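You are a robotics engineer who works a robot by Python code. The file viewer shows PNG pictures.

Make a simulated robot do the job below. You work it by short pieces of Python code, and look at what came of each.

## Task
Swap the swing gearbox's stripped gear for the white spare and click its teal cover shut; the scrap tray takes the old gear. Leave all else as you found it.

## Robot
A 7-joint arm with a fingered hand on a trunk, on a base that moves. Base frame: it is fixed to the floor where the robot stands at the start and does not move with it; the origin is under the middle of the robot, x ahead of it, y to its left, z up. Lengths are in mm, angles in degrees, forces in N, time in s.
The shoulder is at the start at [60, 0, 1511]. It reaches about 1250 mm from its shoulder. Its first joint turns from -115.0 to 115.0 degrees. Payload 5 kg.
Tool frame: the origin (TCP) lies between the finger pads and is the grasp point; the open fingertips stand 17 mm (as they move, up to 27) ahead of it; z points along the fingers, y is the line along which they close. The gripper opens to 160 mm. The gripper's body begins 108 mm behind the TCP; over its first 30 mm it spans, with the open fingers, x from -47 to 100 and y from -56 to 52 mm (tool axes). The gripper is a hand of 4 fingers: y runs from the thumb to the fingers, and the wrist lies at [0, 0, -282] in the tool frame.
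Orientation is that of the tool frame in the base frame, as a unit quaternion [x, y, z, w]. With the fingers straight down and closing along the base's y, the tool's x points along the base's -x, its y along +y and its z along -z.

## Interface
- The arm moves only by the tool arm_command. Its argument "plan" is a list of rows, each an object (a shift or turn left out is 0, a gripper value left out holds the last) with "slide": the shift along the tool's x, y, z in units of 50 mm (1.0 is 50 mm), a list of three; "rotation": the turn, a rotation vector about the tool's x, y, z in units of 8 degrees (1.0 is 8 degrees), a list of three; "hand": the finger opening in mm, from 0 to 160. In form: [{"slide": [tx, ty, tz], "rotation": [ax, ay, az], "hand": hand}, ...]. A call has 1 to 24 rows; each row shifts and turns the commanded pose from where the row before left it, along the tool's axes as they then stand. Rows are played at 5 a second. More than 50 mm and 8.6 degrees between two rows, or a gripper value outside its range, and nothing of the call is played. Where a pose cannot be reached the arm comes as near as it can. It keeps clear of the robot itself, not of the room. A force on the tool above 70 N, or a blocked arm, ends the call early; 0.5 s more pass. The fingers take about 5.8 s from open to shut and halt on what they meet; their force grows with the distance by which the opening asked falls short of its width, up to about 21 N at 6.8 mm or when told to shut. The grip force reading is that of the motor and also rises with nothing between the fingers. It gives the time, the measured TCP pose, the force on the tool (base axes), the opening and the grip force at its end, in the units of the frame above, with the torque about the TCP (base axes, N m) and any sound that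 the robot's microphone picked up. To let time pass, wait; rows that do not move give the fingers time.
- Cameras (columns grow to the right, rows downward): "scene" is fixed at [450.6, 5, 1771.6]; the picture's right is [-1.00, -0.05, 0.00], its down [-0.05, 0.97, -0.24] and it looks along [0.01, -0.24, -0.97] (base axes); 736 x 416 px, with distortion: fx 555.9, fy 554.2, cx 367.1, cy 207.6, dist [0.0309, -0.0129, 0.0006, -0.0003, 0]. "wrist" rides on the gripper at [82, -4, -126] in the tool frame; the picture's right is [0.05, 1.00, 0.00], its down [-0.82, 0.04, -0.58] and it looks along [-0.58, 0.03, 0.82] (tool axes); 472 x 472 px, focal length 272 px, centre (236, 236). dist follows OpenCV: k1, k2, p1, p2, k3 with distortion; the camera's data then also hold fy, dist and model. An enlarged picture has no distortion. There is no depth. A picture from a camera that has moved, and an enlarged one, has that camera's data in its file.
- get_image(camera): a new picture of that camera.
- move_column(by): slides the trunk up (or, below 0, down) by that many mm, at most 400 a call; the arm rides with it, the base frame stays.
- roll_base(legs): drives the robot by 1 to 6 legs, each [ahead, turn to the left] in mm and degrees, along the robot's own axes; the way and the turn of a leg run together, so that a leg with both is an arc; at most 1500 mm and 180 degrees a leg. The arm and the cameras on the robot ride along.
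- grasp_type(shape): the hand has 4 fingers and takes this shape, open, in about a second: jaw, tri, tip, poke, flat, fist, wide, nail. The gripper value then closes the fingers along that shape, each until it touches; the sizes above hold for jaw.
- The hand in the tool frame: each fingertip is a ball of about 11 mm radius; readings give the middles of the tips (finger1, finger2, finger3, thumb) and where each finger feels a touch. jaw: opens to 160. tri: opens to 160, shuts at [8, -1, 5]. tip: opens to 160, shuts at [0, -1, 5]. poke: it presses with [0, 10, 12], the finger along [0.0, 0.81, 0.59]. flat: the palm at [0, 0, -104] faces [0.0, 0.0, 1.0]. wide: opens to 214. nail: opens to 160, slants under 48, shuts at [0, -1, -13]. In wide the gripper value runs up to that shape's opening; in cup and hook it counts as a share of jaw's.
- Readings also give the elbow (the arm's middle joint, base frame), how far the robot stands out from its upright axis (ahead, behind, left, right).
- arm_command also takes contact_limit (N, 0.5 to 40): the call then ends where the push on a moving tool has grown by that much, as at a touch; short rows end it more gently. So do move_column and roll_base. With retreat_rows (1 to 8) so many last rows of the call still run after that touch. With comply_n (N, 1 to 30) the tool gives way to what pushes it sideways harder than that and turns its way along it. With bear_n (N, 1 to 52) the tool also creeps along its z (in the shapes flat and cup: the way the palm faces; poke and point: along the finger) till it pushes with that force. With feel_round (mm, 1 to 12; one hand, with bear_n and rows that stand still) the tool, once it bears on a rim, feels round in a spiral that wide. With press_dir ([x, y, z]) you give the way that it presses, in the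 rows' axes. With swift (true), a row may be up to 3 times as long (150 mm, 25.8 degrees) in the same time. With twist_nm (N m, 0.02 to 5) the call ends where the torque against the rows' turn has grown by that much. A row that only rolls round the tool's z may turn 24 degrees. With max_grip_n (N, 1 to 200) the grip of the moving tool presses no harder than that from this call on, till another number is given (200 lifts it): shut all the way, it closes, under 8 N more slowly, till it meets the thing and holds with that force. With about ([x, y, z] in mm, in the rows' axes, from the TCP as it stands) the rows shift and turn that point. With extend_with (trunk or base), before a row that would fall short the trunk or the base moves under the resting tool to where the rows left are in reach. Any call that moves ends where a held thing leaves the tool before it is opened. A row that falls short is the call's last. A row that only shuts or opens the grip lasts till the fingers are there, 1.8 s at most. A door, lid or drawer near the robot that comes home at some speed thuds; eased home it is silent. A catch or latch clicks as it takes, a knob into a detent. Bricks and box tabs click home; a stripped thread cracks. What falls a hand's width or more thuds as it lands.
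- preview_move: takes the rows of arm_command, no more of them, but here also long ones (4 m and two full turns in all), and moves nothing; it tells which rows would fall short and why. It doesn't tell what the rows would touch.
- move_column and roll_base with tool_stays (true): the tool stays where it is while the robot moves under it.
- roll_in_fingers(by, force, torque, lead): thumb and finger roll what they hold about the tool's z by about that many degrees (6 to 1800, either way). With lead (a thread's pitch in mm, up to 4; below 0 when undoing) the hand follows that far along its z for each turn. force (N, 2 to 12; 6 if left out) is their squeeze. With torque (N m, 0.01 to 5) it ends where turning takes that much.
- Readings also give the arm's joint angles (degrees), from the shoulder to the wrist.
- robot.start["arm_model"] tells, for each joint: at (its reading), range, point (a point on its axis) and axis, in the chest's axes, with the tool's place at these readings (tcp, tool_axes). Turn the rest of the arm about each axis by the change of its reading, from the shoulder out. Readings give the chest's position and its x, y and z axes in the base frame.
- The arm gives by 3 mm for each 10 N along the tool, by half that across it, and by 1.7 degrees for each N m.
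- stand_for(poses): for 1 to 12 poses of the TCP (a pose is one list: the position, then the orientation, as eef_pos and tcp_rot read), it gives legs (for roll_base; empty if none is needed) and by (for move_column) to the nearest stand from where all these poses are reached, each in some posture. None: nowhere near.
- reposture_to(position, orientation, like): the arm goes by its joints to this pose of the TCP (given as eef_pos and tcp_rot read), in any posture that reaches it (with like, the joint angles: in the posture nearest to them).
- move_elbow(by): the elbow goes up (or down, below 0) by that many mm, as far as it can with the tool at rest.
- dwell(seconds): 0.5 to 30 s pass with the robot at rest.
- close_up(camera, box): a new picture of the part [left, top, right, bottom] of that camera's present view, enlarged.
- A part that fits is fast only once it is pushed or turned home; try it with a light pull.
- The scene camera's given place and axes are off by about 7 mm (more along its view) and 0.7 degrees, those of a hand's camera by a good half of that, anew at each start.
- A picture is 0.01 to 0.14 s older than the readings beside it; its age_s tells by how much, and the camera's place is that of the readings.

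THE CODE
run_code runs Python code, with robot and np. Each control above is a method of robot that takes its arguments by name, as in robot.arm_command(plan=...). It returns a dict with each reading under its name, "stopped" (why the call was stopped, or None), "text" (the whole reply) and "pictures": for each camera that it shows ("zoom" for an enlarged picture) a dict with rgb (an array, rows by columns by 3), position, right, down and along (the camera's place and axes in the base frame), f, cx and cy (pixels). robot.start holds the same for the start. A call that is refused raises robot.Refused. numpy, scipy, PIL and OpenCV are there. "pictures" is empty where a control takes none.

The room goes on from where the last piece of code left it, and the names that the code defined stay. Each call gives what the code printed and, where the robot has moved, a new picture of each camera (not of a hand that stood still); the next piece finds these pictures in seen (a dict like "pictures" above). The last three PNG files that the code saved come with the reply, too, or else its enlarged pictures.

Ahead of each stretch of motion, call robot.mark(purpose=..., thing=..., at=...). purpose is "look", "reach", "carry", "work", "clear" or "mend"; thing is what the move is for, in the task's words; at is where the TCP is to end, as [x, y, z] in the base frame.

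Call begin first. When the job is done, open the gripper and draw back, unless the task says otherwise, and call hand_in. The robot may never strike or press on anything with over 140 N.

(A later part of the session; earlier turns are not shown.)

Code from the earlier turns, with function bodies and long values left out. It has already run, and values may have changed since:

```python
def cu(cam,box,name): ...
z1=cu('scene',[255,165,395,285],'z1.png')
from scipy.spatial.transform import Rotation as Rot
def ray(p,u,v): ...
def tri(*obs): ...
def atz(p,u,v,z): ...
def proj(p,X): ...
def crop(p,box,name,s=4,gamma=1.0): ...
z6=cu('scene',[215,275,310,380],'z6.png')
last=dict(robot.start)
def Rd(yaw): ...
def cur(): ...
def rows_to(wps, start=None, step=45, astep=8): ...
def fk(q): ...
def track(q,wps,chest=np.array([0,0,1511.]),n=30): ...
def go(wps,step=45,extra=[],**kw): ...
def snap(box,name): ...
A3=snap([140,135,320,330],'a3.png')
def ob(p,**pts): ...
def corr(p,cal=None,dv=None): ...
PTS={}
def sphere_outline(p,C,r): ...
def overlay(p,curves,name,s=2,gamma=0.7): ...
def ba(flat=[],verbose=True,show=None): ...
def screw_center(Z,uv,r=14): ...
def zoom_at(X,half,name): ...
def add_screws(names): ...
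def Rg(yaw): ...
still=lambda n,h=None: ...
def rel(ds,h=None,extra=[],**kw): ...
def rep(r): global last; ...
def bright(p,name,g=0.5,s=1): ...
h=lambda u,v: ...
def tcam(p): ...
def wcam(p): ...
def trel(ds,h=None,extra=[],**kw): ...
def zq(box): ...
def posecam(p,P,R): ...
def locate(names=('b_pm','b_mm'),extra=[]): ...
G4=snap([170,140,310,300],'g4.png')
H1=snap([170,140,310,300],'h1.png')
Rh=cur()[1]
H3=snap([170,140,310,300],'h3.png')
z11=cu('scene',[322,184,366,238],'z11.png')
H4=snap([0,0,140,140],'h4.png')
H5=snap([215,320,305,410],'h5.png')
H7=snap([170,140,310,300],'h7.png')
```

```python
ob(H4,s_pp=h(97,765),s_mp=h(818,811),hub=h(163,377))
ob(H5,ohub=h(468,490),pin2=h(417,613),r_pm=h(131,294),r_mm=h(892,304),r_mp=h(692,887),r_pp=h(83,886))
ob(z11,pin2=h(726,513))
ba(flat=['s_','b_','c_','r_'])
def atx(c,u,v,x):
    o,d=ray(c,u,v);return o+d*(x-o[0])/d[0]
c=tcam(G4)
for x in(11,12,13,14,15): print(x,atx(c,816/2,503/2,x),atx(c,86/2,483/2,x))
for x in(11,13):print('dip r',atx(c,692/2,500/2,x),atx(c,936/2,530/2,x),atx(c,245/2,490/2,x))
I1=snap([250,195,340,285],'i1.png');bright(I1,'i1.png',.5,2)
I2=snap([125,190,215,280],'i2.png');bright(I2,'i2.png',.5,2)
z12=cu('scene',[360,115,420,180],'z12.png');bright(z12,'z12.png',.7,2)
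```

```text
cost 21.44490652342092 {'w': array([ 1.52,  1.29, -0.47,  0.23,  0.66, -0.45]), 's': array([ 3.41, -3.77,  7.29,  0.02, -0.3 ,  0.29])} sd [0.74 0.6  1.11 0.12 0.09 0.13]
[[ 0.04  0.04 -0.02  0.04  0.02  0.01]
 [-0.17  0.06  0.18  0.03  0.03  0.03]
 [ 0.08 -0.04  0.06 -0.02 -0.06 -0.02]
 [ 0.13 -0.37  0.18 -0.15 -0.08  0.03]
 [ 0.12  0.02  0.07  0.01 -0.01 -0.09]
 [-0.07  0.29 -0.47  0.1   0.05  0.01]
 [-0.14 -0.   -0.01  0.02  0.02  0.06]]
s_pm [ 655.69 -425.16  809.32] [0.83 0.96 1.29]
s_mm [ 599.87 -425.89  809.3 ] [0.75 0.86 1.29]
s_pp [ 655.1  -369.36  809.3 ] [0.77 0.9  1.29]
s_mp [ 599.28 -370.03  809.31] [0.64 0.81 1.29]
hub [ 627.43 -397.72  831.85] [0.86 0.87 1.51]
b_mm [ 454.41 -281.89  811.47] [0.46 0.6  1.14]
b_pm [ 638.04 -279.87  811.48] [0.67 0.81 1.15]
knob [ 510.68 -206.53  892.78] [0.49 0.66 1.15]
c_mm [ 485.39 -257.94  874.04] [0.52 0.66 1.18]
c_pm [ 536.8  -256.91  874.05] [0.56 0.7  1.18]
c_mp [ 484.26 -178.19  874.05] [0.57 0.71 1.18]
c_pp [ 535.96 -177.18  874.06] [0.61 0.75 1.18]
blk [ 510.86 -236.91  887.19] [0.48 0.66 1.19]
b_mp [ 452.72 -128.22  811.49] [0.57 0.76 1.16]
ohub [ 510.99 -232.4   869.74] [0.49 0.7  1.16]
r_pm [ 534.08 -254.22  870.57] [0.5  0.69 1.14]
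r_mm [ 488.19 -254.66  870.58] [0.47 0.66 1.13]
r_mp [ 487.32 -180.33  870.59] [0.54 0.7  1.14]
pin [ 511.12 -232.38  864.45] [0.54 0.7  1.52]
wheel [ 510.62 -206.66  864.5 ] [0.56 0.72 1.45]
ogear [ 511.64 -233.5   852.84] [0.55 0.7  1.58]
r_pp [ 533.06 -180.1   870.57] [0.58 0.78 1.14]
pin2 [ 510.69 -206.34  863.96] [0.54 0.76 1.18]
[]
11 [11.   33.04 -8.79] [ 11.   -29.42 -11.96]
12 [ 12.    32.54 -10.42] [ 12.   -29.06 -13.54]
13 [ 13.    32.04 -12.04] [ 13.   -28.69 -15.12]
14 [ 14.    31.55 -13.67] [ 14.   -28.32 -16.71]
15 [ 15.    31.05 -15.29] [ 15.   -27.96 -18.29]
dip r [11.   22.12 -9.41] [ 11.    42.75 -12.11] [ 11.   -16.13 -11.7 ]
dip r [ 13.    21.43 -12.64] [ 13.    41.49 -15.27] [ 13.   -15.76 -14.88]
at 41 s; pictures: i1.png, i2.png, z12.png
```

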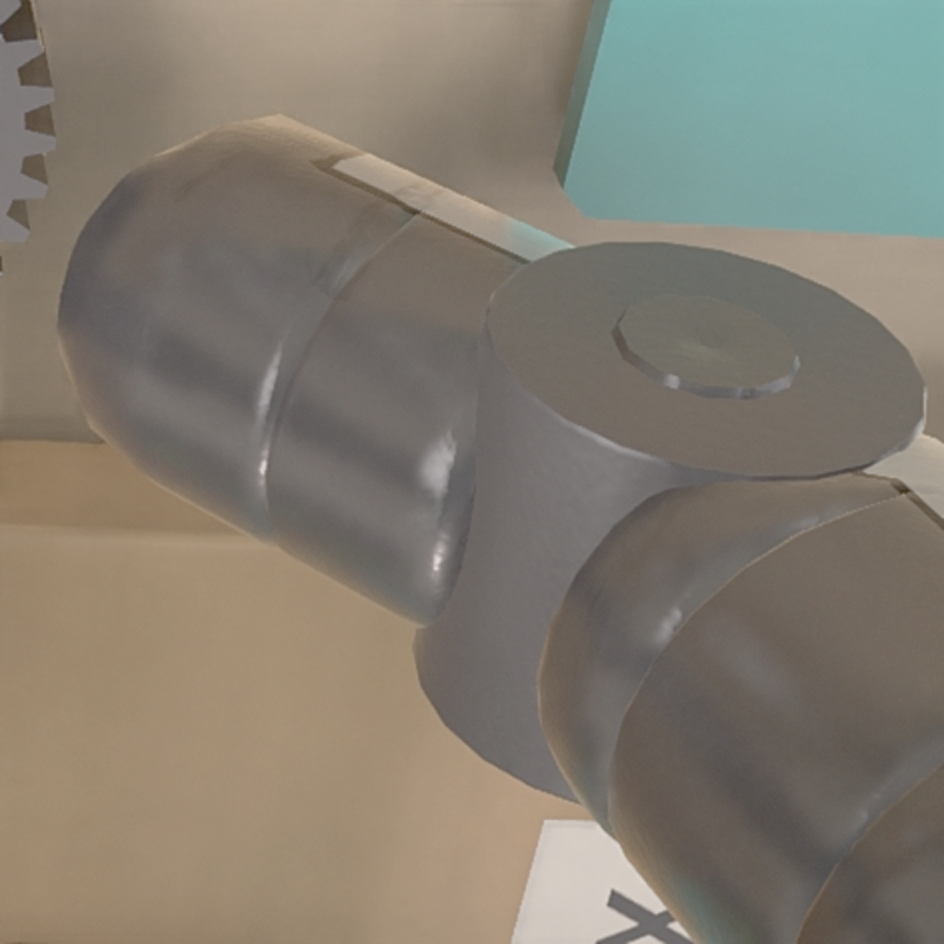

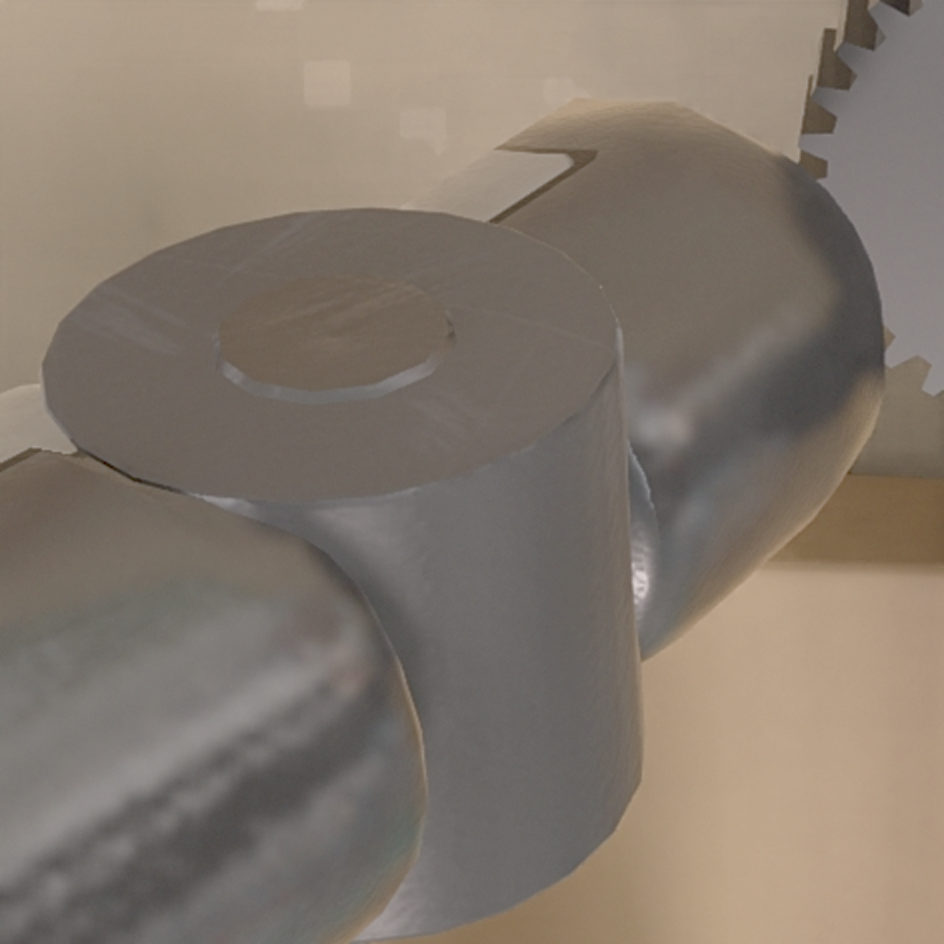

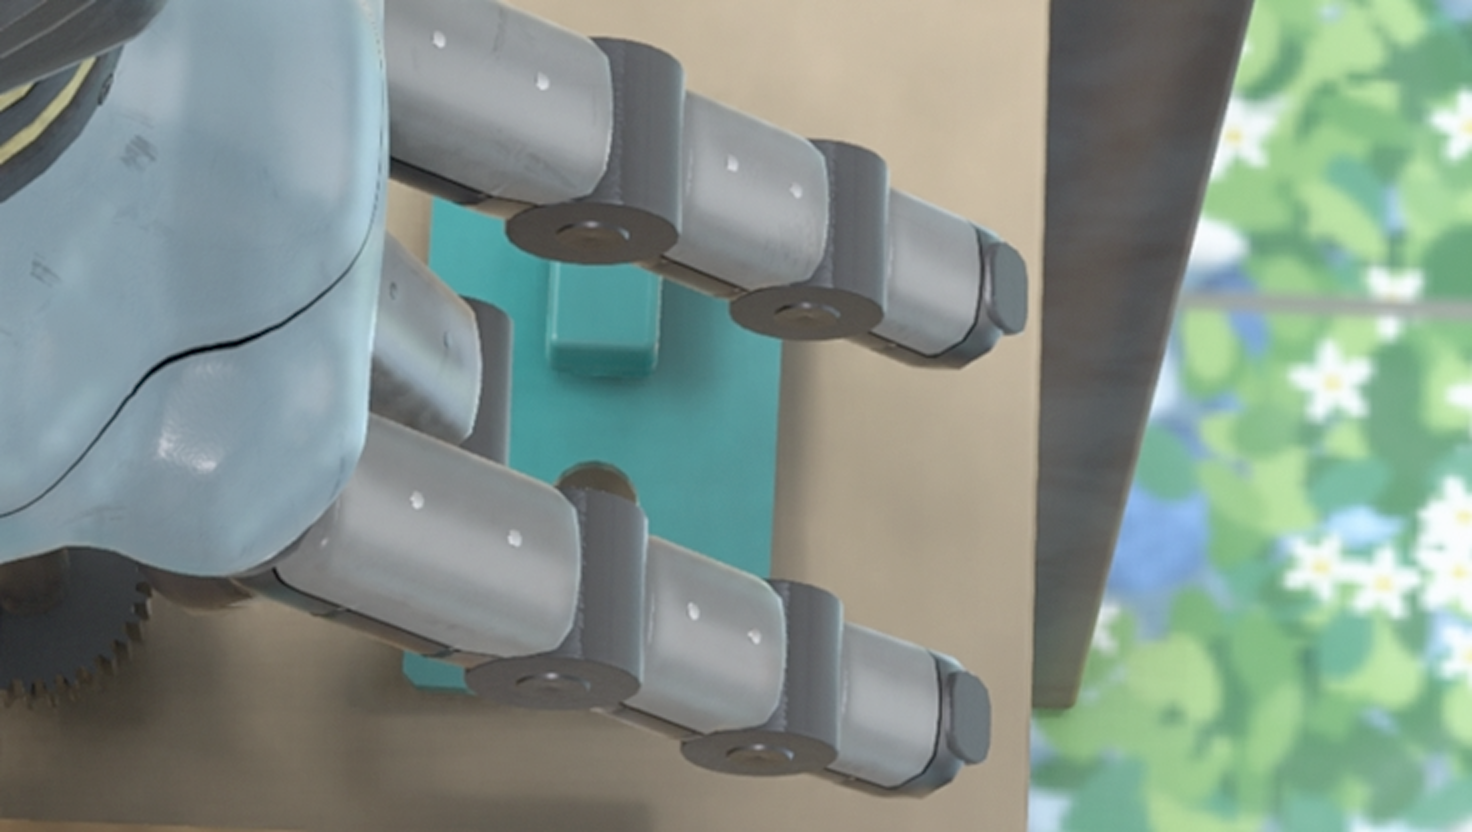

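```python
from scipy.optimize import minimize
# box frame: origin hub top centre
def sd_box(P,lo,hi):
    q=np.maximum(lo-P,P-hi);return np.linalg.norm(np.maximum(q,0),axis=-1)+np.minimum(q.max(-1),0)
RIM=0.9
WALLS=[(np.array([23,-25,-25]),np.array([26,55,RIM])),(np.array([-26,-25,-25]),np.array([-23,55,RIM])),(np.array([-26,-25,-25]),np.array([26,-22,RIM]))]
def sd_cyl(P,c,r,top):
    d=np.stack([np.linalg.norm(P[...,:2]-c,axis=-1)-r,P[...,2]-top],-1)
    return np.linalg.norm(np.maximum(d,0),axis=-1)+np.minimum(d.max(-1),0)
RF,RT=10.3,11.9
def fingers(w):
    f=np.array([0,w/2+10.0,6.2]);t=np.array([0,-w/2-12.2,4.3])
    af=np.radians(48-(w-8)*.25);at=np.radians(29-(w-8)*.25);s=np.linspace(0,25,26)[:,None]
    return f+s*[0,np.sin(af),-np.cos(af)],t+s*[0,-np.sin(at),-np.cos(at)]
def Rh_(yaw,tx,ty=0): return Rd(yaw)*Rot.from_euler('xy',[tx,ty],degrees=True)
def geom(p,R,w):
    F,T=fingers(w);F=p+R.apply(F);T=p+R.apply(T)
    cl=[sd_box(X,*wl).min()-r for X,r in((F,RF),(T,RT)) for wl in WALLS]+[sd_cyl(X,np.array([0,26]),2,-5.7).min()-r for X,r in((F,RF),(T,RT))]
    return F[0],T[0],np.array(cl)
def contact(C):
    rho=np.linalg.norm(C[:2]);P=np.r_[C[:2]/rho*min(rho,7),min(C[2],0)];n=P-C;return P,n/np.linalg.norm(n)
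def best(yaw,tx,ty=0,pen=1.0,free=False):
    def parts(x):
        R=Rh_(*(x[4:7] if free else (yaw,tx,ty)));return geom(x[:3],R,x[3])
    def ang(x):
        f,t,cl=parts(x);(a,na),(b,nb)=contact(f),contact(t);l=(b-a)/np.linalg.norm(b-a)
        return np.degrees(np.arccos(np.clip([na@l,-nb@l],-1,1)))
    cons=[{'type':'ineq','fun':lambda x:parts(x)[2]},{'type':'eq','fun':lambda x:np.array([sd_cyl(parts(x)[0],np.zeros(2),7,0)-RF+pen,sd_cyl(parts(x)[1],np.zeros(2),7,0)-RT+pen])}]
    s=minimize(lambda x:(ang(x)**2).sum()/100+0.05*x[2],[0,0,10,12]+([yaw,tx,ty] if free else []),constraints=cons,method='SLSQP')
    return s.x,ang(s.x),parts(s.x)
for yaw in(90,130,135,140,150,180,45,40):
    for tx in((-2,-10,-18) if yaw>50 else (-2,8,15)):
        x,a,(f,t,cl)=best(yaw,tx);print(yaw,tx,x,a.round(0),f.round(1),t.round(1),cl.round(1))
print(best(135,-10,0,free=True))
```

```text
90 -2 [-0.24  0.   13.28  4.07] [54. 51.] [-12.5   0.    7.5] [13.8 -0.   8.5] [25.8  1.7 12.7  0.  25.7 11.4 19.6 19. ]
90 -10 [ 5.91  0.   14.26 -6.81] [90. 51.] [-1.7  0.   9.3] [13.8 -0.   8.5] [15.8 11.2 13.2 -0.  25.7 11.4 18.  19. ]
90 -18 [ 10.14   0.    14.32 -14.35] [90. 53.] [5.5 0.  9.3] [13.6 -0.   8.7] [ 9.1 17.8 13.2  0.  25.5 11.4 18.5 19. ]
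130 -2 [-1.07  0.94  9.94  9.56] [28. 28.] [-12.6  -8.7   4.3] [11.8 11.7  5. ] [25.4  0.   2.7  0.  23.2 22.1 26.   7.8]
130 -10 [-2.15  4.9   9.08  8.5 ] [40. 21.] [-13.7  -4.8   5.4] [ 9.7 14.8  2. ] [26.7  0.   7.1  0.  20.8 24.9 23.3  3. ]
130 -18 [-2.38  8.29  9.27  4.78] [57. 32.] [-12.9  -0.5   7.2] [ 7.2 16.4  0.7] [26.1  1.6 12.   0.  18.3 26.5 20.1 -0. ]
135 -2 [-0.93  0.65  8.76 10.64] [20. 21.] [-11.9 -10.3   3.1] [11.3 12.9  3.8] [24.7  0.   0.5  0.  22.6 23.2 27.   6.1]
135 -10 [-2.09  3.85  8.03  9.86] [32. 15.] [-13.2  -7.3   4.5] [ 9.3 15.3  0.8] [26.1  0.   4.3  0.  20.4 25.4 25.1  1.9]
135 -18 [-1.96  6.78  9.12  6.54] [56. 25.] [-12.2  -3.5   7.3] [ 7.5 16.2  0.3] [25.5  2.2  9.3  0.  18.6 26.3 22.3  0. ]
140 -2 [-1.99  1.42  8.46 10.56] [19. 21.] [-11.9 -10.4   2.8] [ 9.1 14.7  3.6] [24.7 -0.  -0.   2.  20.3 24.9 27.   3.7]
140 -10 [-2.02  2.85  6.34 11.02] [18. 12.] [-12.5  -9.7   2.9] [ 8.7 15.6 -1. ] [25.3  0.   1.4  0.  19.8 25.7 26.5  0.6]
140 -18 [-1.28  5.33  8.87  8.02] [53. 17.] [-11.1  -6.3   7.3] [ 7.8 16.1 -0.2] [24.4  3.2  6.6  0.  18.9 26.2 24.4  0. ]
150 -2 [-5.09  2.75  8.5   8.81] [27. 28.] [-12.4  -9.9   2.8] [ 3.1 17.   3.6] [25.1  0.   0.   7.9 14.4 27.2 26.7  0.1]
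150 -10 [-1.05  2.    7.94 10.76] [30.  8.] [ -9.2 -12.    4.5] [ 7.2 16.4  0.7] [22.1  3.9  0.   2.7 18.3 26.5 28.2  0. ]
150 -18 [ 0.78  2.8   7.96 10.1 ] [40.  7.] [ -7.3 -11.3   6.7] [ 8.3 15.9 -1.5] [20.6  6.4  1.9 -0.  19.4 26.  27.8 -0. ]
180 -2 [ 0.   -0.24 12.59  5.7 ] [47. 45.] [ -0.  -13.3   6.8] [ 0.  14.6  7.8] [13.5 13.5  0.  12.1 12.1 25.4 29.1  4.5]
180 -10 [ 0.    2.04 11.04  7.76] [52. 22.] [ -0.  -12.7   7.3] [ 0.  17.1  4. ] [13.6 13.6  1.  11.3 11.3 27.4 28.7  0. ]
180 -18 [ 0.    6.51 11.99  0.74] [90. 22.] [-0.  -5.3  9.3] [ 0.  17.1  4. ] [14.2 14.2  8.3 11.3 11.3 27.4 22.6  0. ]
45 -2 [ 0.34  0.66 10.46  9.06] [31. 31.] [-10.1  11.1   4.8] [ 12.1 -11.1   5.6] [23.   2.4 23.   0.  23.5  0.   8.8 26.8]
45 8 [1.   4.44 9.32 8.67] [16. 44.] [-8.4 13.9  1.2] [13.  -7.6  7.4] [21.1  0.  25.6  0.  24.7  3.9  4.2 24.5]
45 15 [3.45 9.01 9.02 3.56] [36. 59.] [-3.5 15.9 -0. ] [13.8 -1.3  8.5] [16.2  0.  27.6  0.  25.7 10.1  0.  20. ]
40 -2 [ 1.49  1.54 10.46  8.81] [32. 32.] [-7.9 12.7  4.8] [ 12.1 -11.1   5.6] [20.8  4.4 24.6  0.  23.5 -0.   6.7 26.8]
40 8 [ 1.04  3.5   8.13 10.02] [11. 36.] [-8.  14.2 -0.1] [ 12.4 -10.    6.3] [20.7  0.  25.9  0.  23.9  1.2  3.1 26.1]
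40 15 [2.81 7.35 8.73 6.01] [28. 54.] [-4.2 15.7 -0.6] [13.  -4.8  8.5] [16.9  0.  27.4  0.7 24.9  6.9  0.  22.5]
(array([ -2.05,   2.71,   5.15,  11.83, 143.95, -11.36,  23.48]), array([8.17, 9.03]), (array([-11.  , -11.58,   2.45]), array([10.41, 14.56, -1.99]), array([23.74,  0.  , -0.  ,  0.  , 21.51, 24.66, 27.74,  1.69])))
at 41 s; pictures: none, as the robot has not moved
```

```python
def lowest(yaw,tx,ty,w):
    R=Rh_(yaw,tx,ty)
    def c(x):
        f,t,cl=geom(x,R,w);return np.r_[cl,sd_cyl(f,np.zeros(2),7,0)-RF,sd_cyl(t,np.zeros(2),7,0)-RT]
    s=minimize(lambda x:x[2],[-2,2.5,10],constraints=[{'type':'ineq','fun':c}],method='SLSQP')
    return s.x,geom(s.x,R,w)[:2],c(s.x).round(1)
for a in[(141,-10,0),(142,-9,0),(142,-10,10),(143,-11,20)]:
    print(a,best(*a)[:2])
    for w in(13,15,17): print('  ',w,*lowest(*a,w))
RO=Rh_(142.7,-10,10);HUB=PTS['ohub'].copy()
p,R=cur()
wps=[([535,-323,880],R,26,19),([530,-305,905],Rh_(100,-3,1),20,30),(HUB+[-2,2.6,42],RO,15,30),(HUB+[-2,2.6,22],RO,15,10)]
print(robot.preview_move(plan=rows_to(wps+[(HUB+[-2,2.6,4],RO,15,10)]))['text'])
```

```text
(141, -10, 0) (array([-2.  ,  2.67,  5.88, 11.21]), array([14.43, 12.56]))
   13 [-2.04  3.05  6.96] (array([-12.95, -10.41,   3.72]), array([ 9.08, 16.78, -0.52])) [25.8 -0.   1.1 -0.  20.2 26.9 27.5  0.2  0.   0.2]
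   15 [-2.09  2.5   8.22] (array([-13.62, -11.73,   5.15]), array([ 9.65, 17.  ,  0.56])) [26.6  0.   0.7  0.  20.7 27.1 29.3  0.9  1.8  0.7]
   17 [-2.2   2.5   9.37] (array([-14.34, -12.5 ,   6.48]), array([10.16, 17.76,  1.54])) [27.5  0.   0.7  0.  21.3 27.9 30.6  1.3  3.4  1.7]
(142, -9, 0) (array([-1.87,  2.31,  5.81, 11.37]), array([12.69, 11.1 ]))
   13 [-2.08  2.66  6.79] (array([-12.71, -10.94,   3.25]), array([ 8.87, 16.69, -0.38])) [25.5  0.   0.4  0.4 20.  26.8 27.8  0.2  0.   0. ]
   15 [-1.93  2.5   7.56] (array([-13.16, -11.88,   4.17]), array([ 9.64, 17.3 ,  0.23])) [26.   0.   0.1  0.  20.7 27.4 29.1  0.6  1.2  0.9]
   17 [-1.99  2.5   8.83] (array([-13.83, -12.66,   5.6 ]), array([10.19, 18.08,  1.34])) [26.8  0.   0.1  0.  21.3 28.2 30.4  1.1  2.7  1.9]
(142, -10, 10) (array([-1.97,  2.59,  5.57, 11.6 ]), array([10.35, 10.25]))
   13 [-2.43  3.23  6.89] (array([-12.65, -10.77,   3.69]), array([ 9.47, 16.35, -0.48])) [25.5  0.   1.   0.4 20.6 26.5 27.8  0.7  0.   0. ]
   15 [-2.36  2.5   7.62] (array([-13.21, -12.26,   4.6 ]), array([10.17, 16.38,  0.09])) [26.1  0.   0.1  0.  21.3 26.5 29.5  1.4  1.6  0.4]
   17 [-2.59  2.5   8.89] (array([-14.07, -13.01,   6.04]), array([10.57, 17.14,  1.18])) [27.1  0.   0.1  0.  21.7 27.2 30.9  1.8  3.3  1.3]
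(143, -11, 20) (array([-2.09,  2.8 ,  5.43, 11.72]), array([10.14,  8.99]))
   13 [-2.82  3.72  6.8 ] (array([-12.47, -10.77,   4.04]), array([ 9.87, 16.12, -0.52])) [25.3  0.   1.3  0.6 21.  26.2 27.8  1.1  0.   0. ]
   15 [-2.72  2.95  7.32] (array([-13.02, -12.28,   4.74]), array([10.6 , 16.1 , -0.17])) [25.9  0.   0.2  0.  21.7 26.2 29.5  1.8  1.6  0.4]
   17 [-3.12  2.88  8.54] (array([-14.06, -13.1 ,   6.13]), array([10.85, 16.77,  0.86])) [27.1  0.   0.   0.  21.9 26.9 31.   2.   3.4  1.1]
every row is in reach
fingertips at the last pose, as now bent (base frame): [[456.0, -338.0, 914.0], [495.0, -250.0, 873.0], [411.0, -301.0, 901.0], [526.0, -211.0, 866.0]]
at 41 s; pictures: scene, wrist
```

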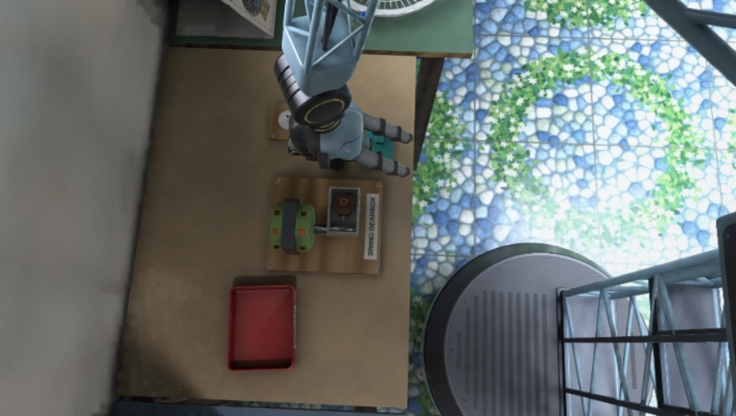

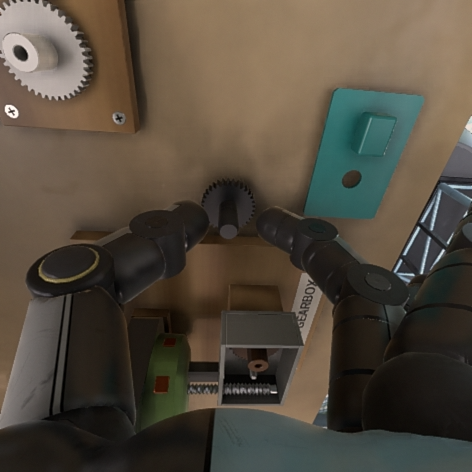

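```python
robot.mark(purpose='reach',thing='stripped gear',at=[float(v) for v in HUB+[-2,2.6,6]])
go(wps)
J1=snap([160,150,310,300],'j1.png');bright(J1,'j1.png',.6,2)
```

```text
t: 43.6
eef_pos: [509.4, -229.9, 892.7]
tcp_rot: [0.938, -0.324, 0.054, 0.111]
force: [1.1, 0.1, 0.0]
moment: [0.01, 0.0, 0.0]
gripper_width: 14.8
finger_force: 0.1
fingertips: [[29.2, 125.3, -15.0], [0.4, 17.0, 5.7], [-29.6, 124.6, -14.8], [0.1, -19.5, 4.3]]
joint angles: [30.5, 72.1, 10.3, 116.2, -126.0, 26.8, -132.2]
joints allow a turn about the tool's z of: [250.0, -90.0]
at 44 s; pictures: scene, wrist, j1.png
```

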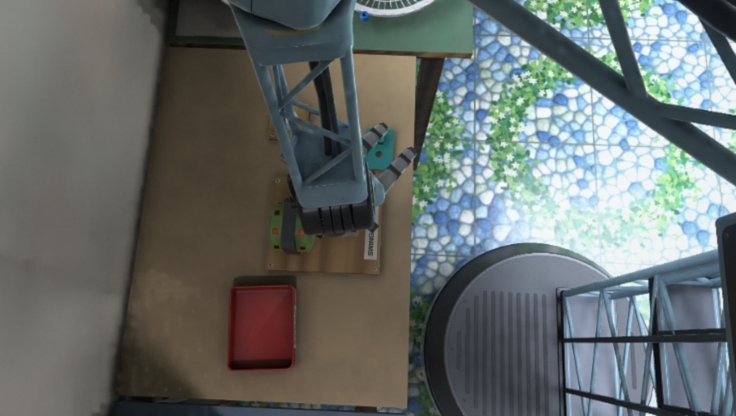

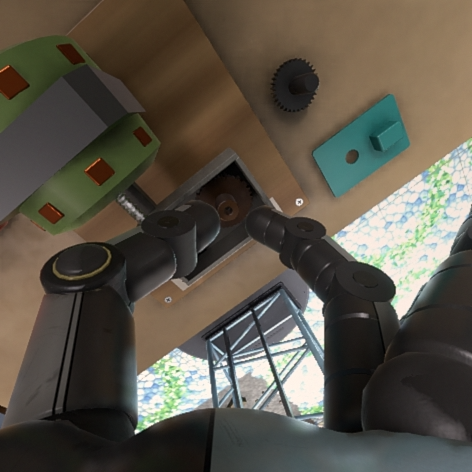

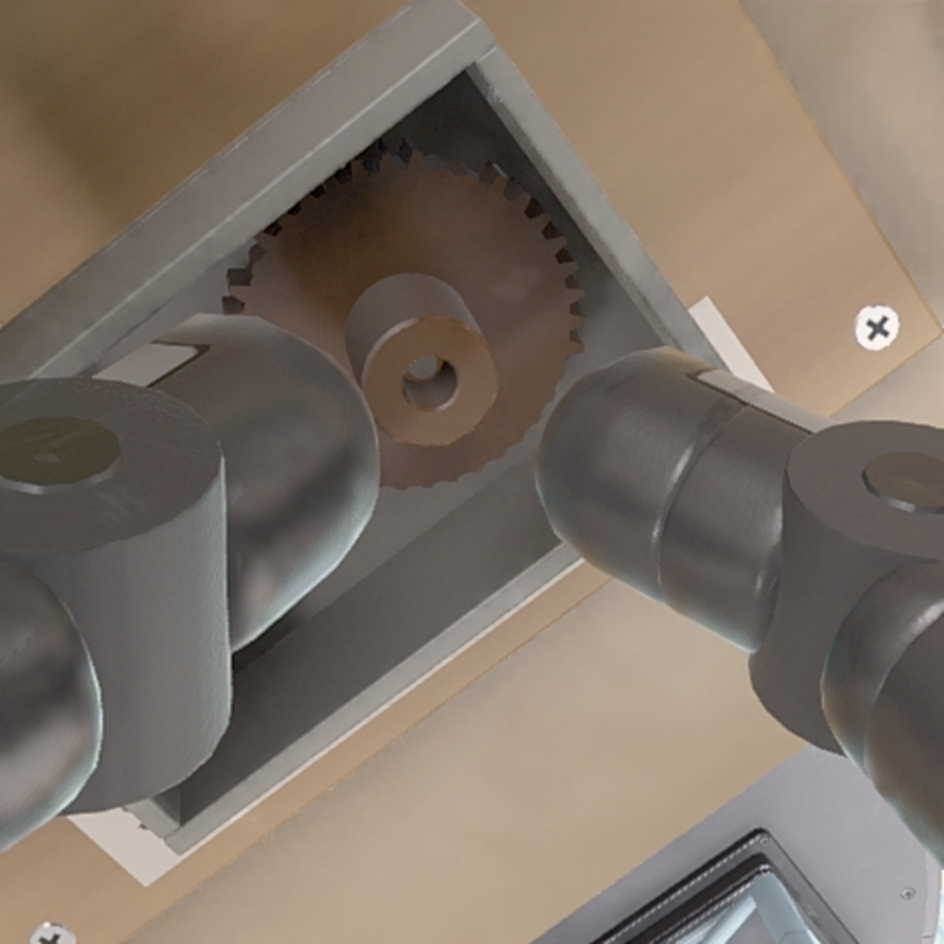

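```python
add_screws(['b_mm','b_mp'])
ob(J1,ohub=h(430,382),r_pm=h(472,66),r_mp=h(168,838))
J2=snap([255,45,335,125],'j2.png');bright(J2,'j2.png',.55,2)
J3=zq([305,88,420,203])
ba(flat=['s_','b_','c_','r_'])
P,R=locate(('b_mm','b_mp'),extra=[(J1,PTS['ohub'],215,191),(J1,PTS['r_pm'],236,33)])
print(P-PTS['ohub'],(RO.inv()*R).as_rotvec(degrees=True))
cs=[]
for i,r_ in((1,10.3),(3,11.9)):
    cs+=[(tcam(J1),sphere_outline(tcam(J1),np.array(last['fingertips'][i]),r_),(0,255,0))]
overlay(J1,cs,'j1.png')
```

```text
b_mm [237.96 236.31] [232.97 236.22]
b_mp [238.22 237.69] [236.62 235.51]
cost 26.228658520333777 {'w': array([ 1.31,  1.6 , -0.02,  0.26,  0.67, -0.48]), 's': array([ 2.68, -2.37,  6.22, -0.06, -0.32,  0.33])} sd [0.56 0.52 0.91 0.1  0.08 0.13]
[[ 0.03  0.04 -0.01  0.04  0.01  0.01]
 [-0.22  0.06  0.17  0.01  0.05  0.04]
 [ 0.08  0.    0.02 -0.03 -0.06 -0.02]
 [ 0.12 -0.3   0.11 -0.17 -0.08  0.04]
 [ 0.16  0.04  0.04 -0.01 -0.02 -0.1 ]
 [-0.07  0.31 -0.48  0.11  0.05  0.01]
 [-0.1  -0.   -0.02  0.02  0.02  0.05]
 [ 0.01 -0.14  0.16 -0.01  0.05 -0.  ]]
s_pm [ 655.61 -424.93  808.85] [0.78 0.76 1.05]
s_mm [ 599.78 -425.69  808.83] [0.7  0.67 1.05]
s_pp [ 654.98 -369.12  808.83] [0.72 0.7  1.04]
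s_mp [ 599.13 -369.82  808.84] [0.58 0.61 1.04]
hub [ 627.32 -397.49  831.33] [0.83 0.68 1.3 ]
b_mm [ 454.21 -281.74  810.87] [0.38 0.4  0.93]
b_pm [ 637.94 -279.62  810.9 ] [0.6  0.62 0.94]
knob [ 510.4  -206.26  892.13] [0.41 0.47 0.96]
c_mm [ 485.16 -257.72  873.42] [0.45 0.48 0.99]
c_pm [ 536.58 -256.65  873.42] [0.5  0.53 0.99]
c_mp [ 483.98 -177.97  873.43] [0.5  0.56 0.99]
c_pp [ 535.68 -176.92  873.44] [0.55 0.6  0.99]
blk [ 510.6  -236.66  886.54] [0.41 0.47 1.01]
b_mp [ 452.44 -128.34  810.91] [0.49 0.54 0.94]
ohub [ 510.73 -232.24  869.22] [0.4  0.47 0.92]
r_pm [ 533.76 -253.91  870.01] [0.42 0.47 0.91]
r_mm [ 487.92 -254.44  870.02] [0.39 0.46 0.91]
r_mp [ 487.02 -179.75  870.02] [0.45 0.49 0.92]
pin [ 510.86 -232.14  863.84] [0.47 0.52 1.38]
wheel [ 510.35 -206.41  863.91] [0.49 0.55 1.29]
ogear [ 511.39 -233.26  852.25] [0.48 0.52 1.43]
r_pp [ 532.76 -179.79  870.01] [0.5  0.61 0.92]
pin2 [ 510.41 -206.08  863.42] [0.47 0.6  0.97]
[]
locate [ 509.14 -229.44  892.85] reading [ 509.4 -229.9  892.7] dx [-0.14  0.35  0.46  0.03  0.04 -0.13] cost 3.0
[-1.58  2.8  23.63] [-0.14 -0.08  0.05]
at 44 s; pictures: screws.png, j2.png, j1.png
```

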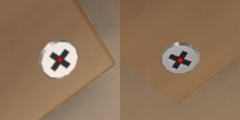

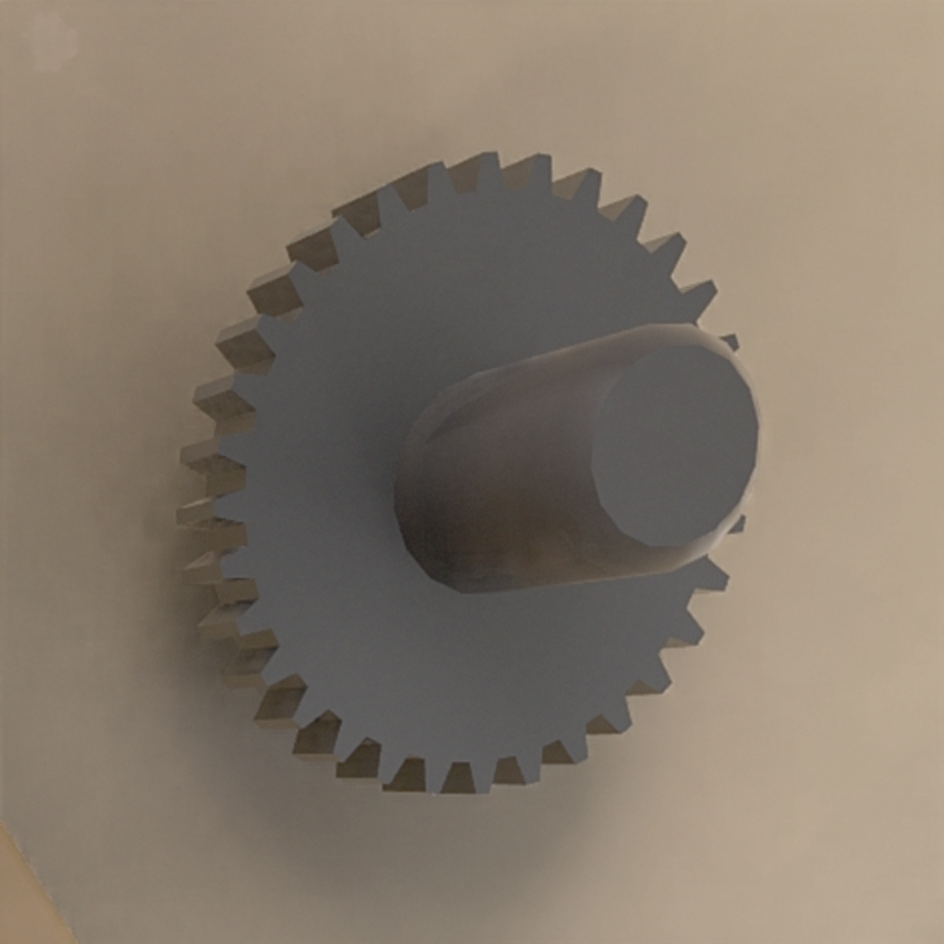

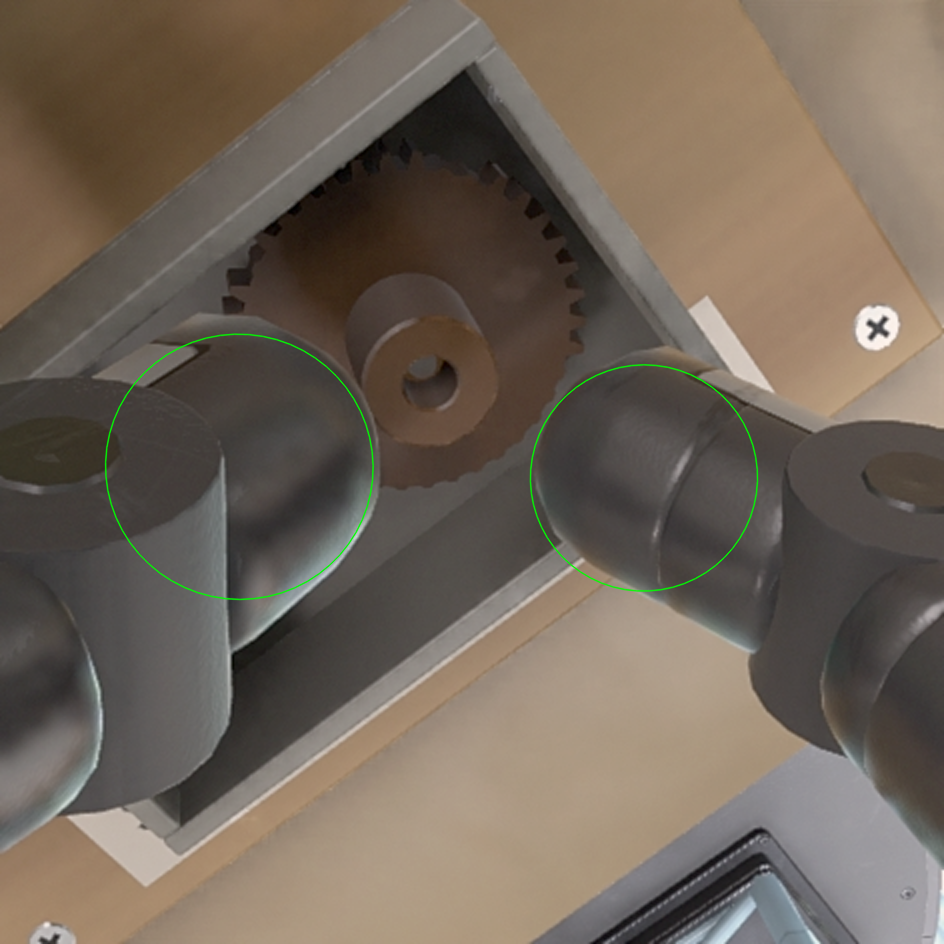

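```python
rel([[-0.25,0,-4.3]]*3,contact_limit=4)
P,R=locate(('b_mm','b_mp'));off=P-PTS['ohub'];print(off)
if not last['stopped']:
    d=np.array([-2.3,2.8,0])-off
    rel([[d[0],d[1],-1.0]]+[[0,0,-1.2]]*4,contact_limit=4)
    P,R=locate(('b_mm','b_mp'));off=P-PTS['ohub'];print(off)
def touches(P,R,ref):
    for t in last.get('touch',[]) or []:
        if isinstance(t,(list,tuple,np.ndarray)): print('touch at',P+R.apply(t)-ref)
    for i in(1,3): print('tip',P+R.apply(last['fingertips'][i])-ref)
touches(P,R,PTS['ohub'])
J4=snap([160,150,310,300],'j4.png');bright(J4,'j4.png',.6,2)
```

```text
t: 44.7
eef_pos: [508.7, -229.5, 879.6]
tcp_rot: [0.938, -0.325, 0.054, 0.112]
force: [-1.8, 1.5, 2.8]
moment: [0.0, 0.01, 0.01]
gripper_width: 14.9
finger_force: 0.1
fingertips: [[29.2, 125.3, -15.0], [0.4, 17.0, 5.7], [-29.6, 124.6, -14.8], [0.3, -19.3, 3.6]]
touch: [-, [6.5, 23.9, 12.8], -, [8.3, -29.3, 3.6]]
joint angles: [30.6, 73.7, 10.3, 115.0, -126.8, 27.1, -131.6]
joints allow a turn about the tool's z of: [230.0, -90.0]

locate [ 508.39 -228.88  879.35] reading [ 508.7 -229.5  879.6] dx [ 0.21  0.82  0.11  0.04 -0.01 -0.13] cost 2.3
[-2.34  3.37 10.14]
t: 46.0
eef_pos: [507.4, -229.9, 878.5]
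tcp_rot: [0.938, -0.324, 0.054, 0.111]
force: [-0.9, 0.6, 2.5]
moment: [-0.01, 0.03, 0.11]
gripper_width: 13.0
finger_force: 0.0
fingertips: [[29.2, 125.3, -15.0], [-0.6, 15.9, 6.1], [-29.6, 124.6, -14.8], [0.3, -19.3, 3.6]]
touch: [-, [-3.2, 22.0, 11.2], -, [7.5, -30.7, 3.2]]
joint angles: [30.7, 73.8, 10.3, 115.1, -127.2, 27.3, -131.4]
joints allow a turn about the tool's z of: [230.0, -90.0]
stopped in row 4: the force on the tool changed by as much as was asked; the commanded pose now lies on the row's line, as far along as the tool got

locate [ 507.88 -229.12  878.06] reading [ 507.4 -229.9  878.5] dx [ 0.4   0.57 -0.23  0.   -0.04 -0.11] cost 1.8
[-2.84  3.12  8.84]
touch at [-18.69 -14.5    1.23]
touch at [22.2  21.33  1.74]
tip [-13.01 -10.15   5.57]
tip [ 9.49 16.82  2.07]
at 46 s; pictures: scene, wrist, j4.png
```

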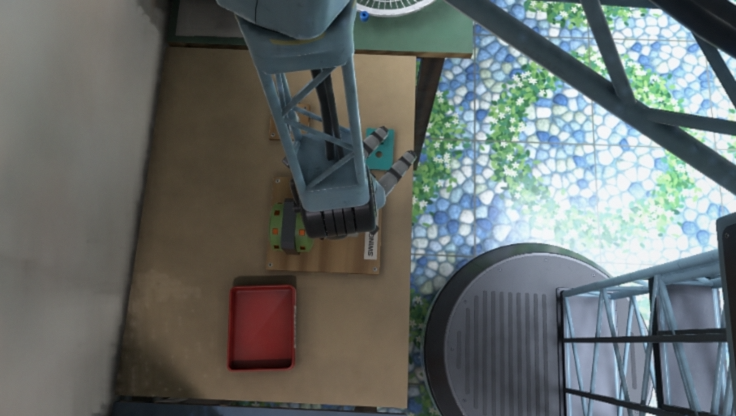

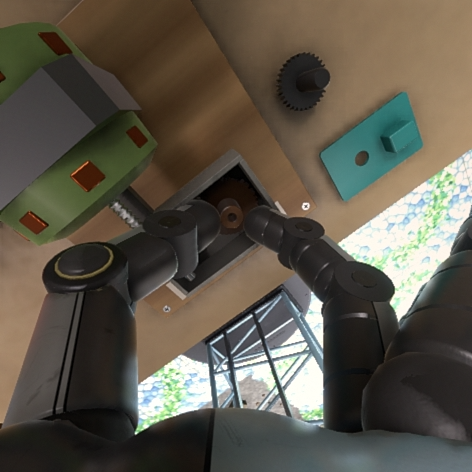

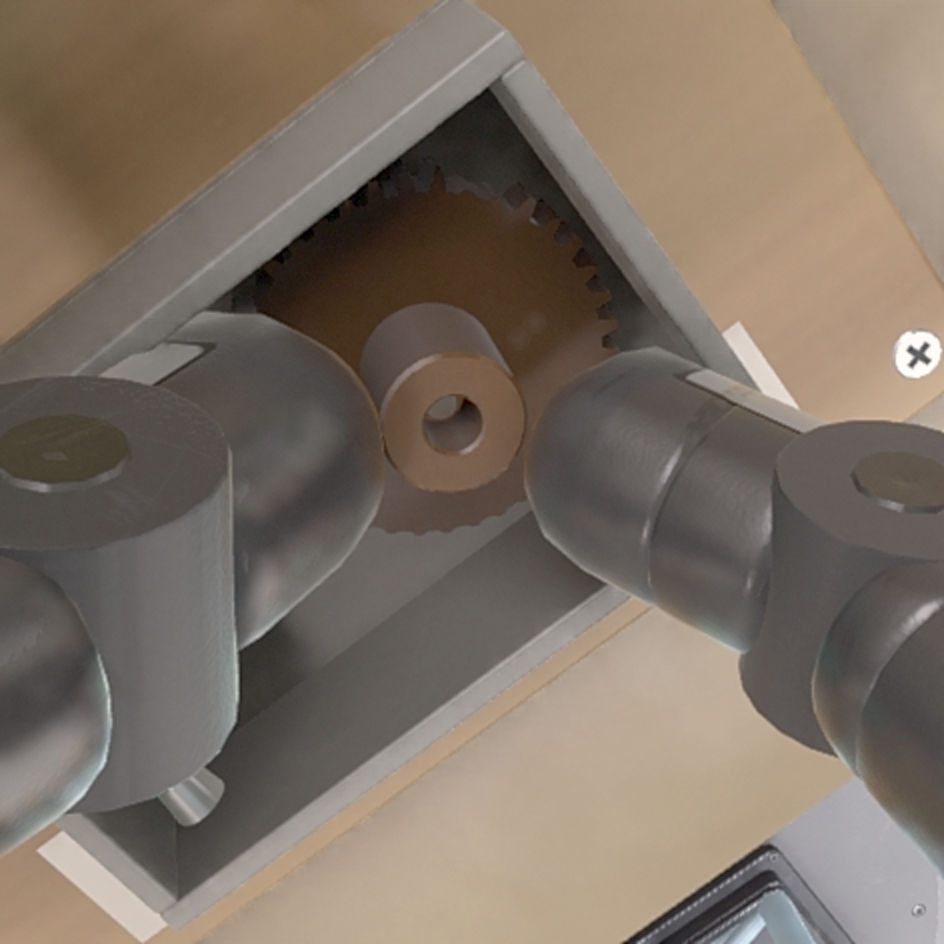

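```python
rel([[0,0,-1.2],[0,0,-1.0]],extra=still(3,0),max_grip_n=8)
P,R=locate(('b_mm','b_mp'));print(P-PTS['ohub']);touches(P,R,PTS['ohub'])
J5=snap([160,150,310,300],'j5.png');bright(J5,'j5.png',.6,2)
```

```text
t: 47.9
eef_pos: [508.6, -230.5, 877.1]
tcp_rot: [0.938, -0.325, 0.054, 0.111]
force: [-1.6, 1.0, 3.7]
mean force: [-1.31, 1.27, 2.72]
moment: [0.04, -0.02, -0.01]
gripper_width: 9.3
finger_force: 8.1
fingertips: [[29.6, 105.5, -0.3], [0.1, 13.8, 5.7], [-29.7, 105.2, -0.3], [-0.1, -17.1, 3.6]]
touch: [-, [0.4, 6.2, 7.5], -, [1.6, -9.7, 10.0]]
joint angles: [30.7, 74.0, 10.2, 114.8, -127.2, 27.1, -131.4]
joints allow a turn about the tool's z of: [230.0, -90.0]

locate [ 508.59 -229.5   877.09] reading [ 508.6 -230.5  877.1] dx [ 0.17  1.52 -0.44  0.08 -0.04 -0.13] cost 6.5
[-2.14  2.74  7.88]
touch at [-5.47 -4.04  1.74]
touch at [ 5.45  6.77 -3.21]
tip [-10.49  -9.23   4.73]
tip [ 8.54 14.98  1.43]
at 48 s; pictures: scene, wrist, j5.png
```

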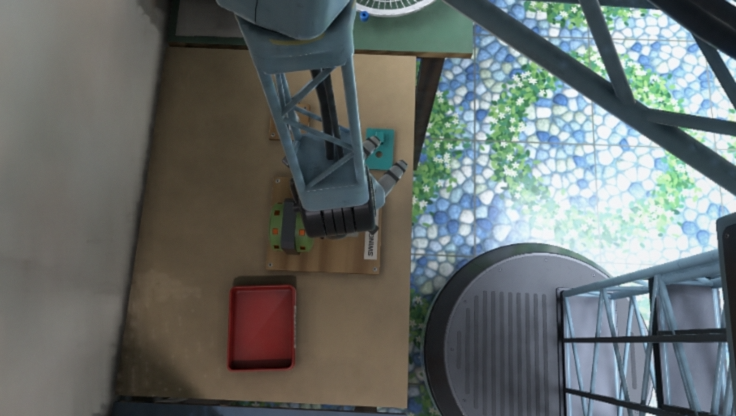

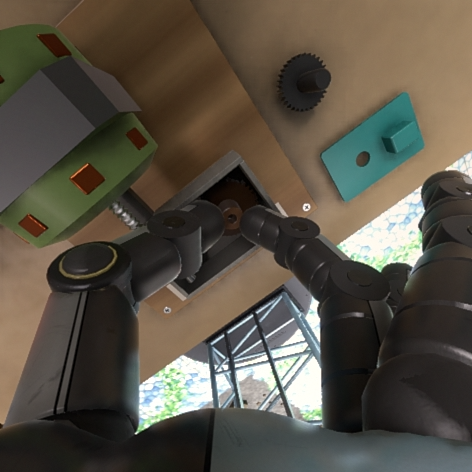

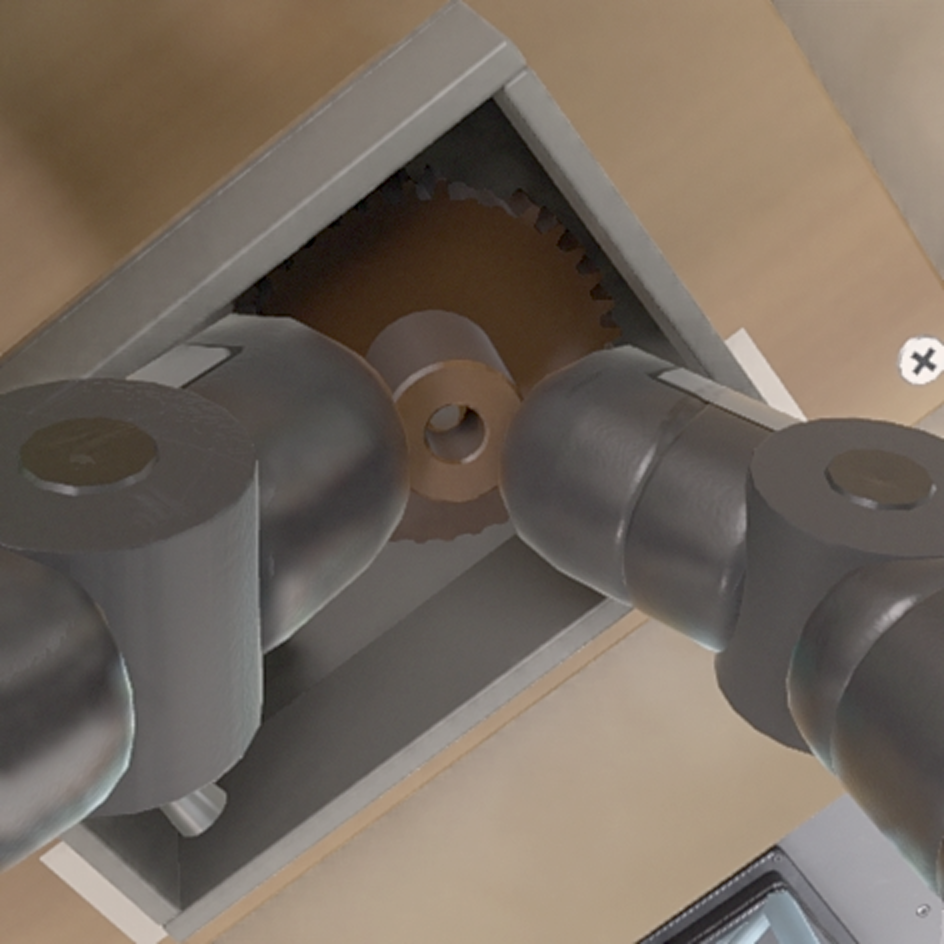

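```python
robot.mark(purpose='carry',thing='stripped gear',at=[508.6,-229.5,915])
rel([[0,0,2]]*5)
P,R=locate(('b_mm','b_mp'));print(P-PTS['ohub'])
J6=snap([160,150,310,300],'j6.png');bright(J6,'j6.png',.6,2)
```

```text
t: 49.4
eef_pos: [509.2, -231.6, 885.8]
tcp_rot: [0.938, -0.325, 0.054, 0.112]
force: [-0.2, 0.8, 0.3]
moment: [-0.01, -0.01, 0.0]
gripper_width: 8.4
finger_force: 5.3
fingertips: [[30.4, 94.9, 5.2], [0.1, 13.8, 5.7], [-29.5, 95.0, 5.6], [-0.1, -17.1, 3.6]]
touch: [-, [0.5, 5.8, 9.2], -, [1.0, -9.6, 8.8]]
joint angles: [30.4, 72.9, 10.0, 115.5, -126.7, 26.7, -131.6]
joints allow a turn about the tool's z of: [240.0, -90.0]

locate [ 509.4  -229.93  885.38] reading [ 509.2 -231.6  885.8] dx [ 0.28  1.32 -0.21  0.1  -0.03 -0.12] cost 4.9
[-1.33  2.32 16.17]
at 49 s; pictures: scene, wrist, j6.png
```

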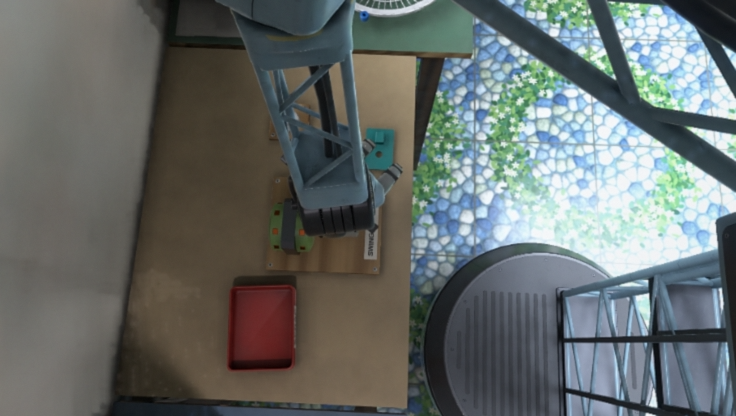

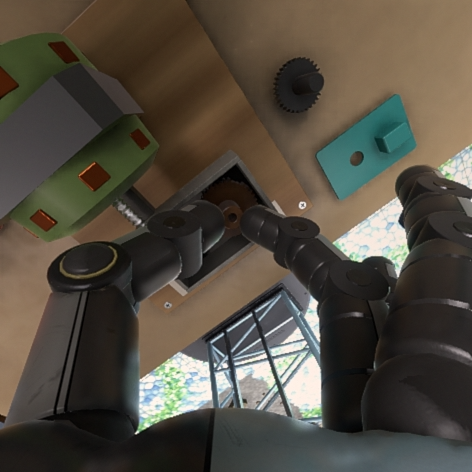

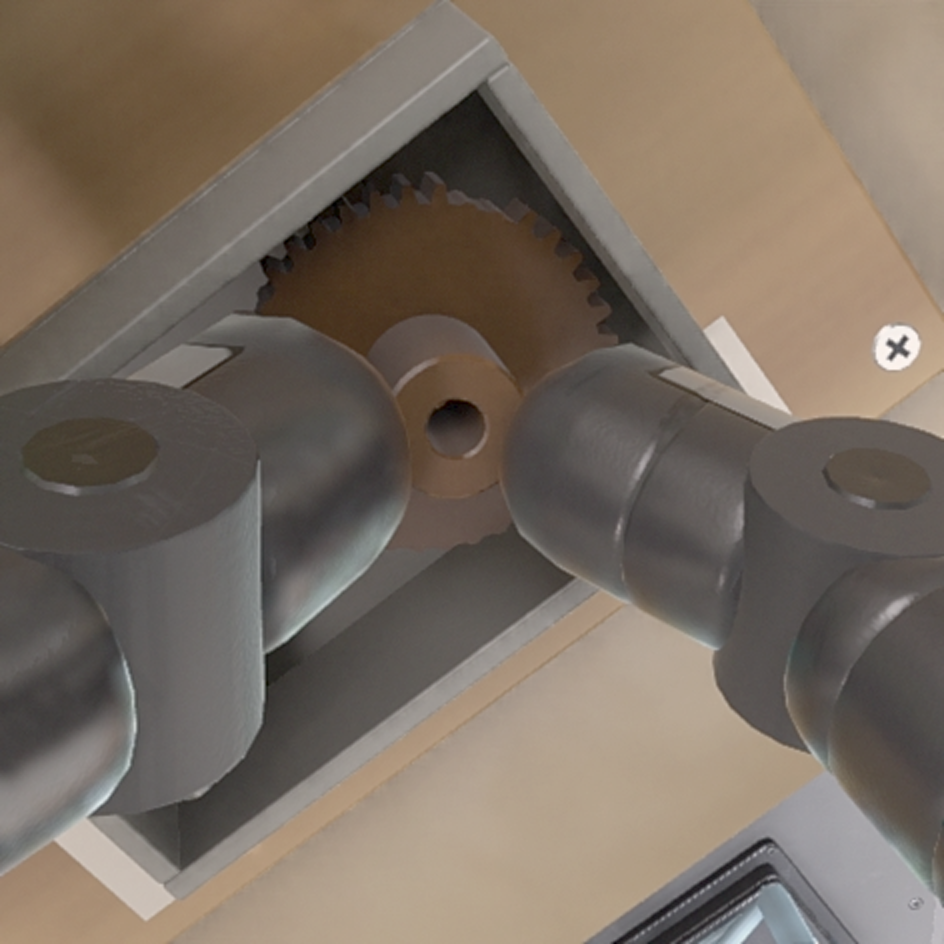

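```python
rel([[-0.3,0.3,3]]*2+[[0,0,4]]*7)
J7=snap([160,150,310,300],'j7.png');bright(J7,'j7.png',.6,2)
c=corr(z6)
print([atz(c,*uv,828) for uv in[(238,46),(496,41),(492,374),(228,381)]],atz(c,368,215,800))
print(tri((corr(z1),287,233),(wcam(A3),143,373)), tri((corr(z1),196,229),(wcam(A3),81,410)))
```

```text
t: 51.6
eef_pos: [509.2, -230.5, 920.2]
tcp_rot: [0.938, -0.325, 0.054, 0.112]
force: [0.1, 0.3, -0.8]
moment: [0.02, 0.02, 0.01]
gripper_width: 8.8
finger_force: 5.6
fingertips: [[30.7, 97.1, 4.7], [0.1, 13.8, 5.7], [-29.1, 97.0, 3.5], [-0.1, -17.1, 3.6]]
touch: [-, [1.7, 6.0, 8.8], -, [1.7, -7.8, 7.0]]
joint angles: [29.5, 68.6, 9.3, 118.5, -125.0, 25.2, -132.1]
joints allow a turn about the tool's z of: [280.0, -90.0]

[array([697.24, -82.56, 828.  ]), array([586.74, -90.98, 828.  ]), array([576.21,  46.03, 828.  ]), array([685.2 ,  55.09, 828.  ])] [639.49 -15.66 800.  ]
(array([ 584.84, -180.61,  872.87]), [9.33, 9.33]) (array([ 628.47, -180.87,  876.26]), [10.42, 10.42])
at 52 s; pictures: scene, wrist, j7.png
```

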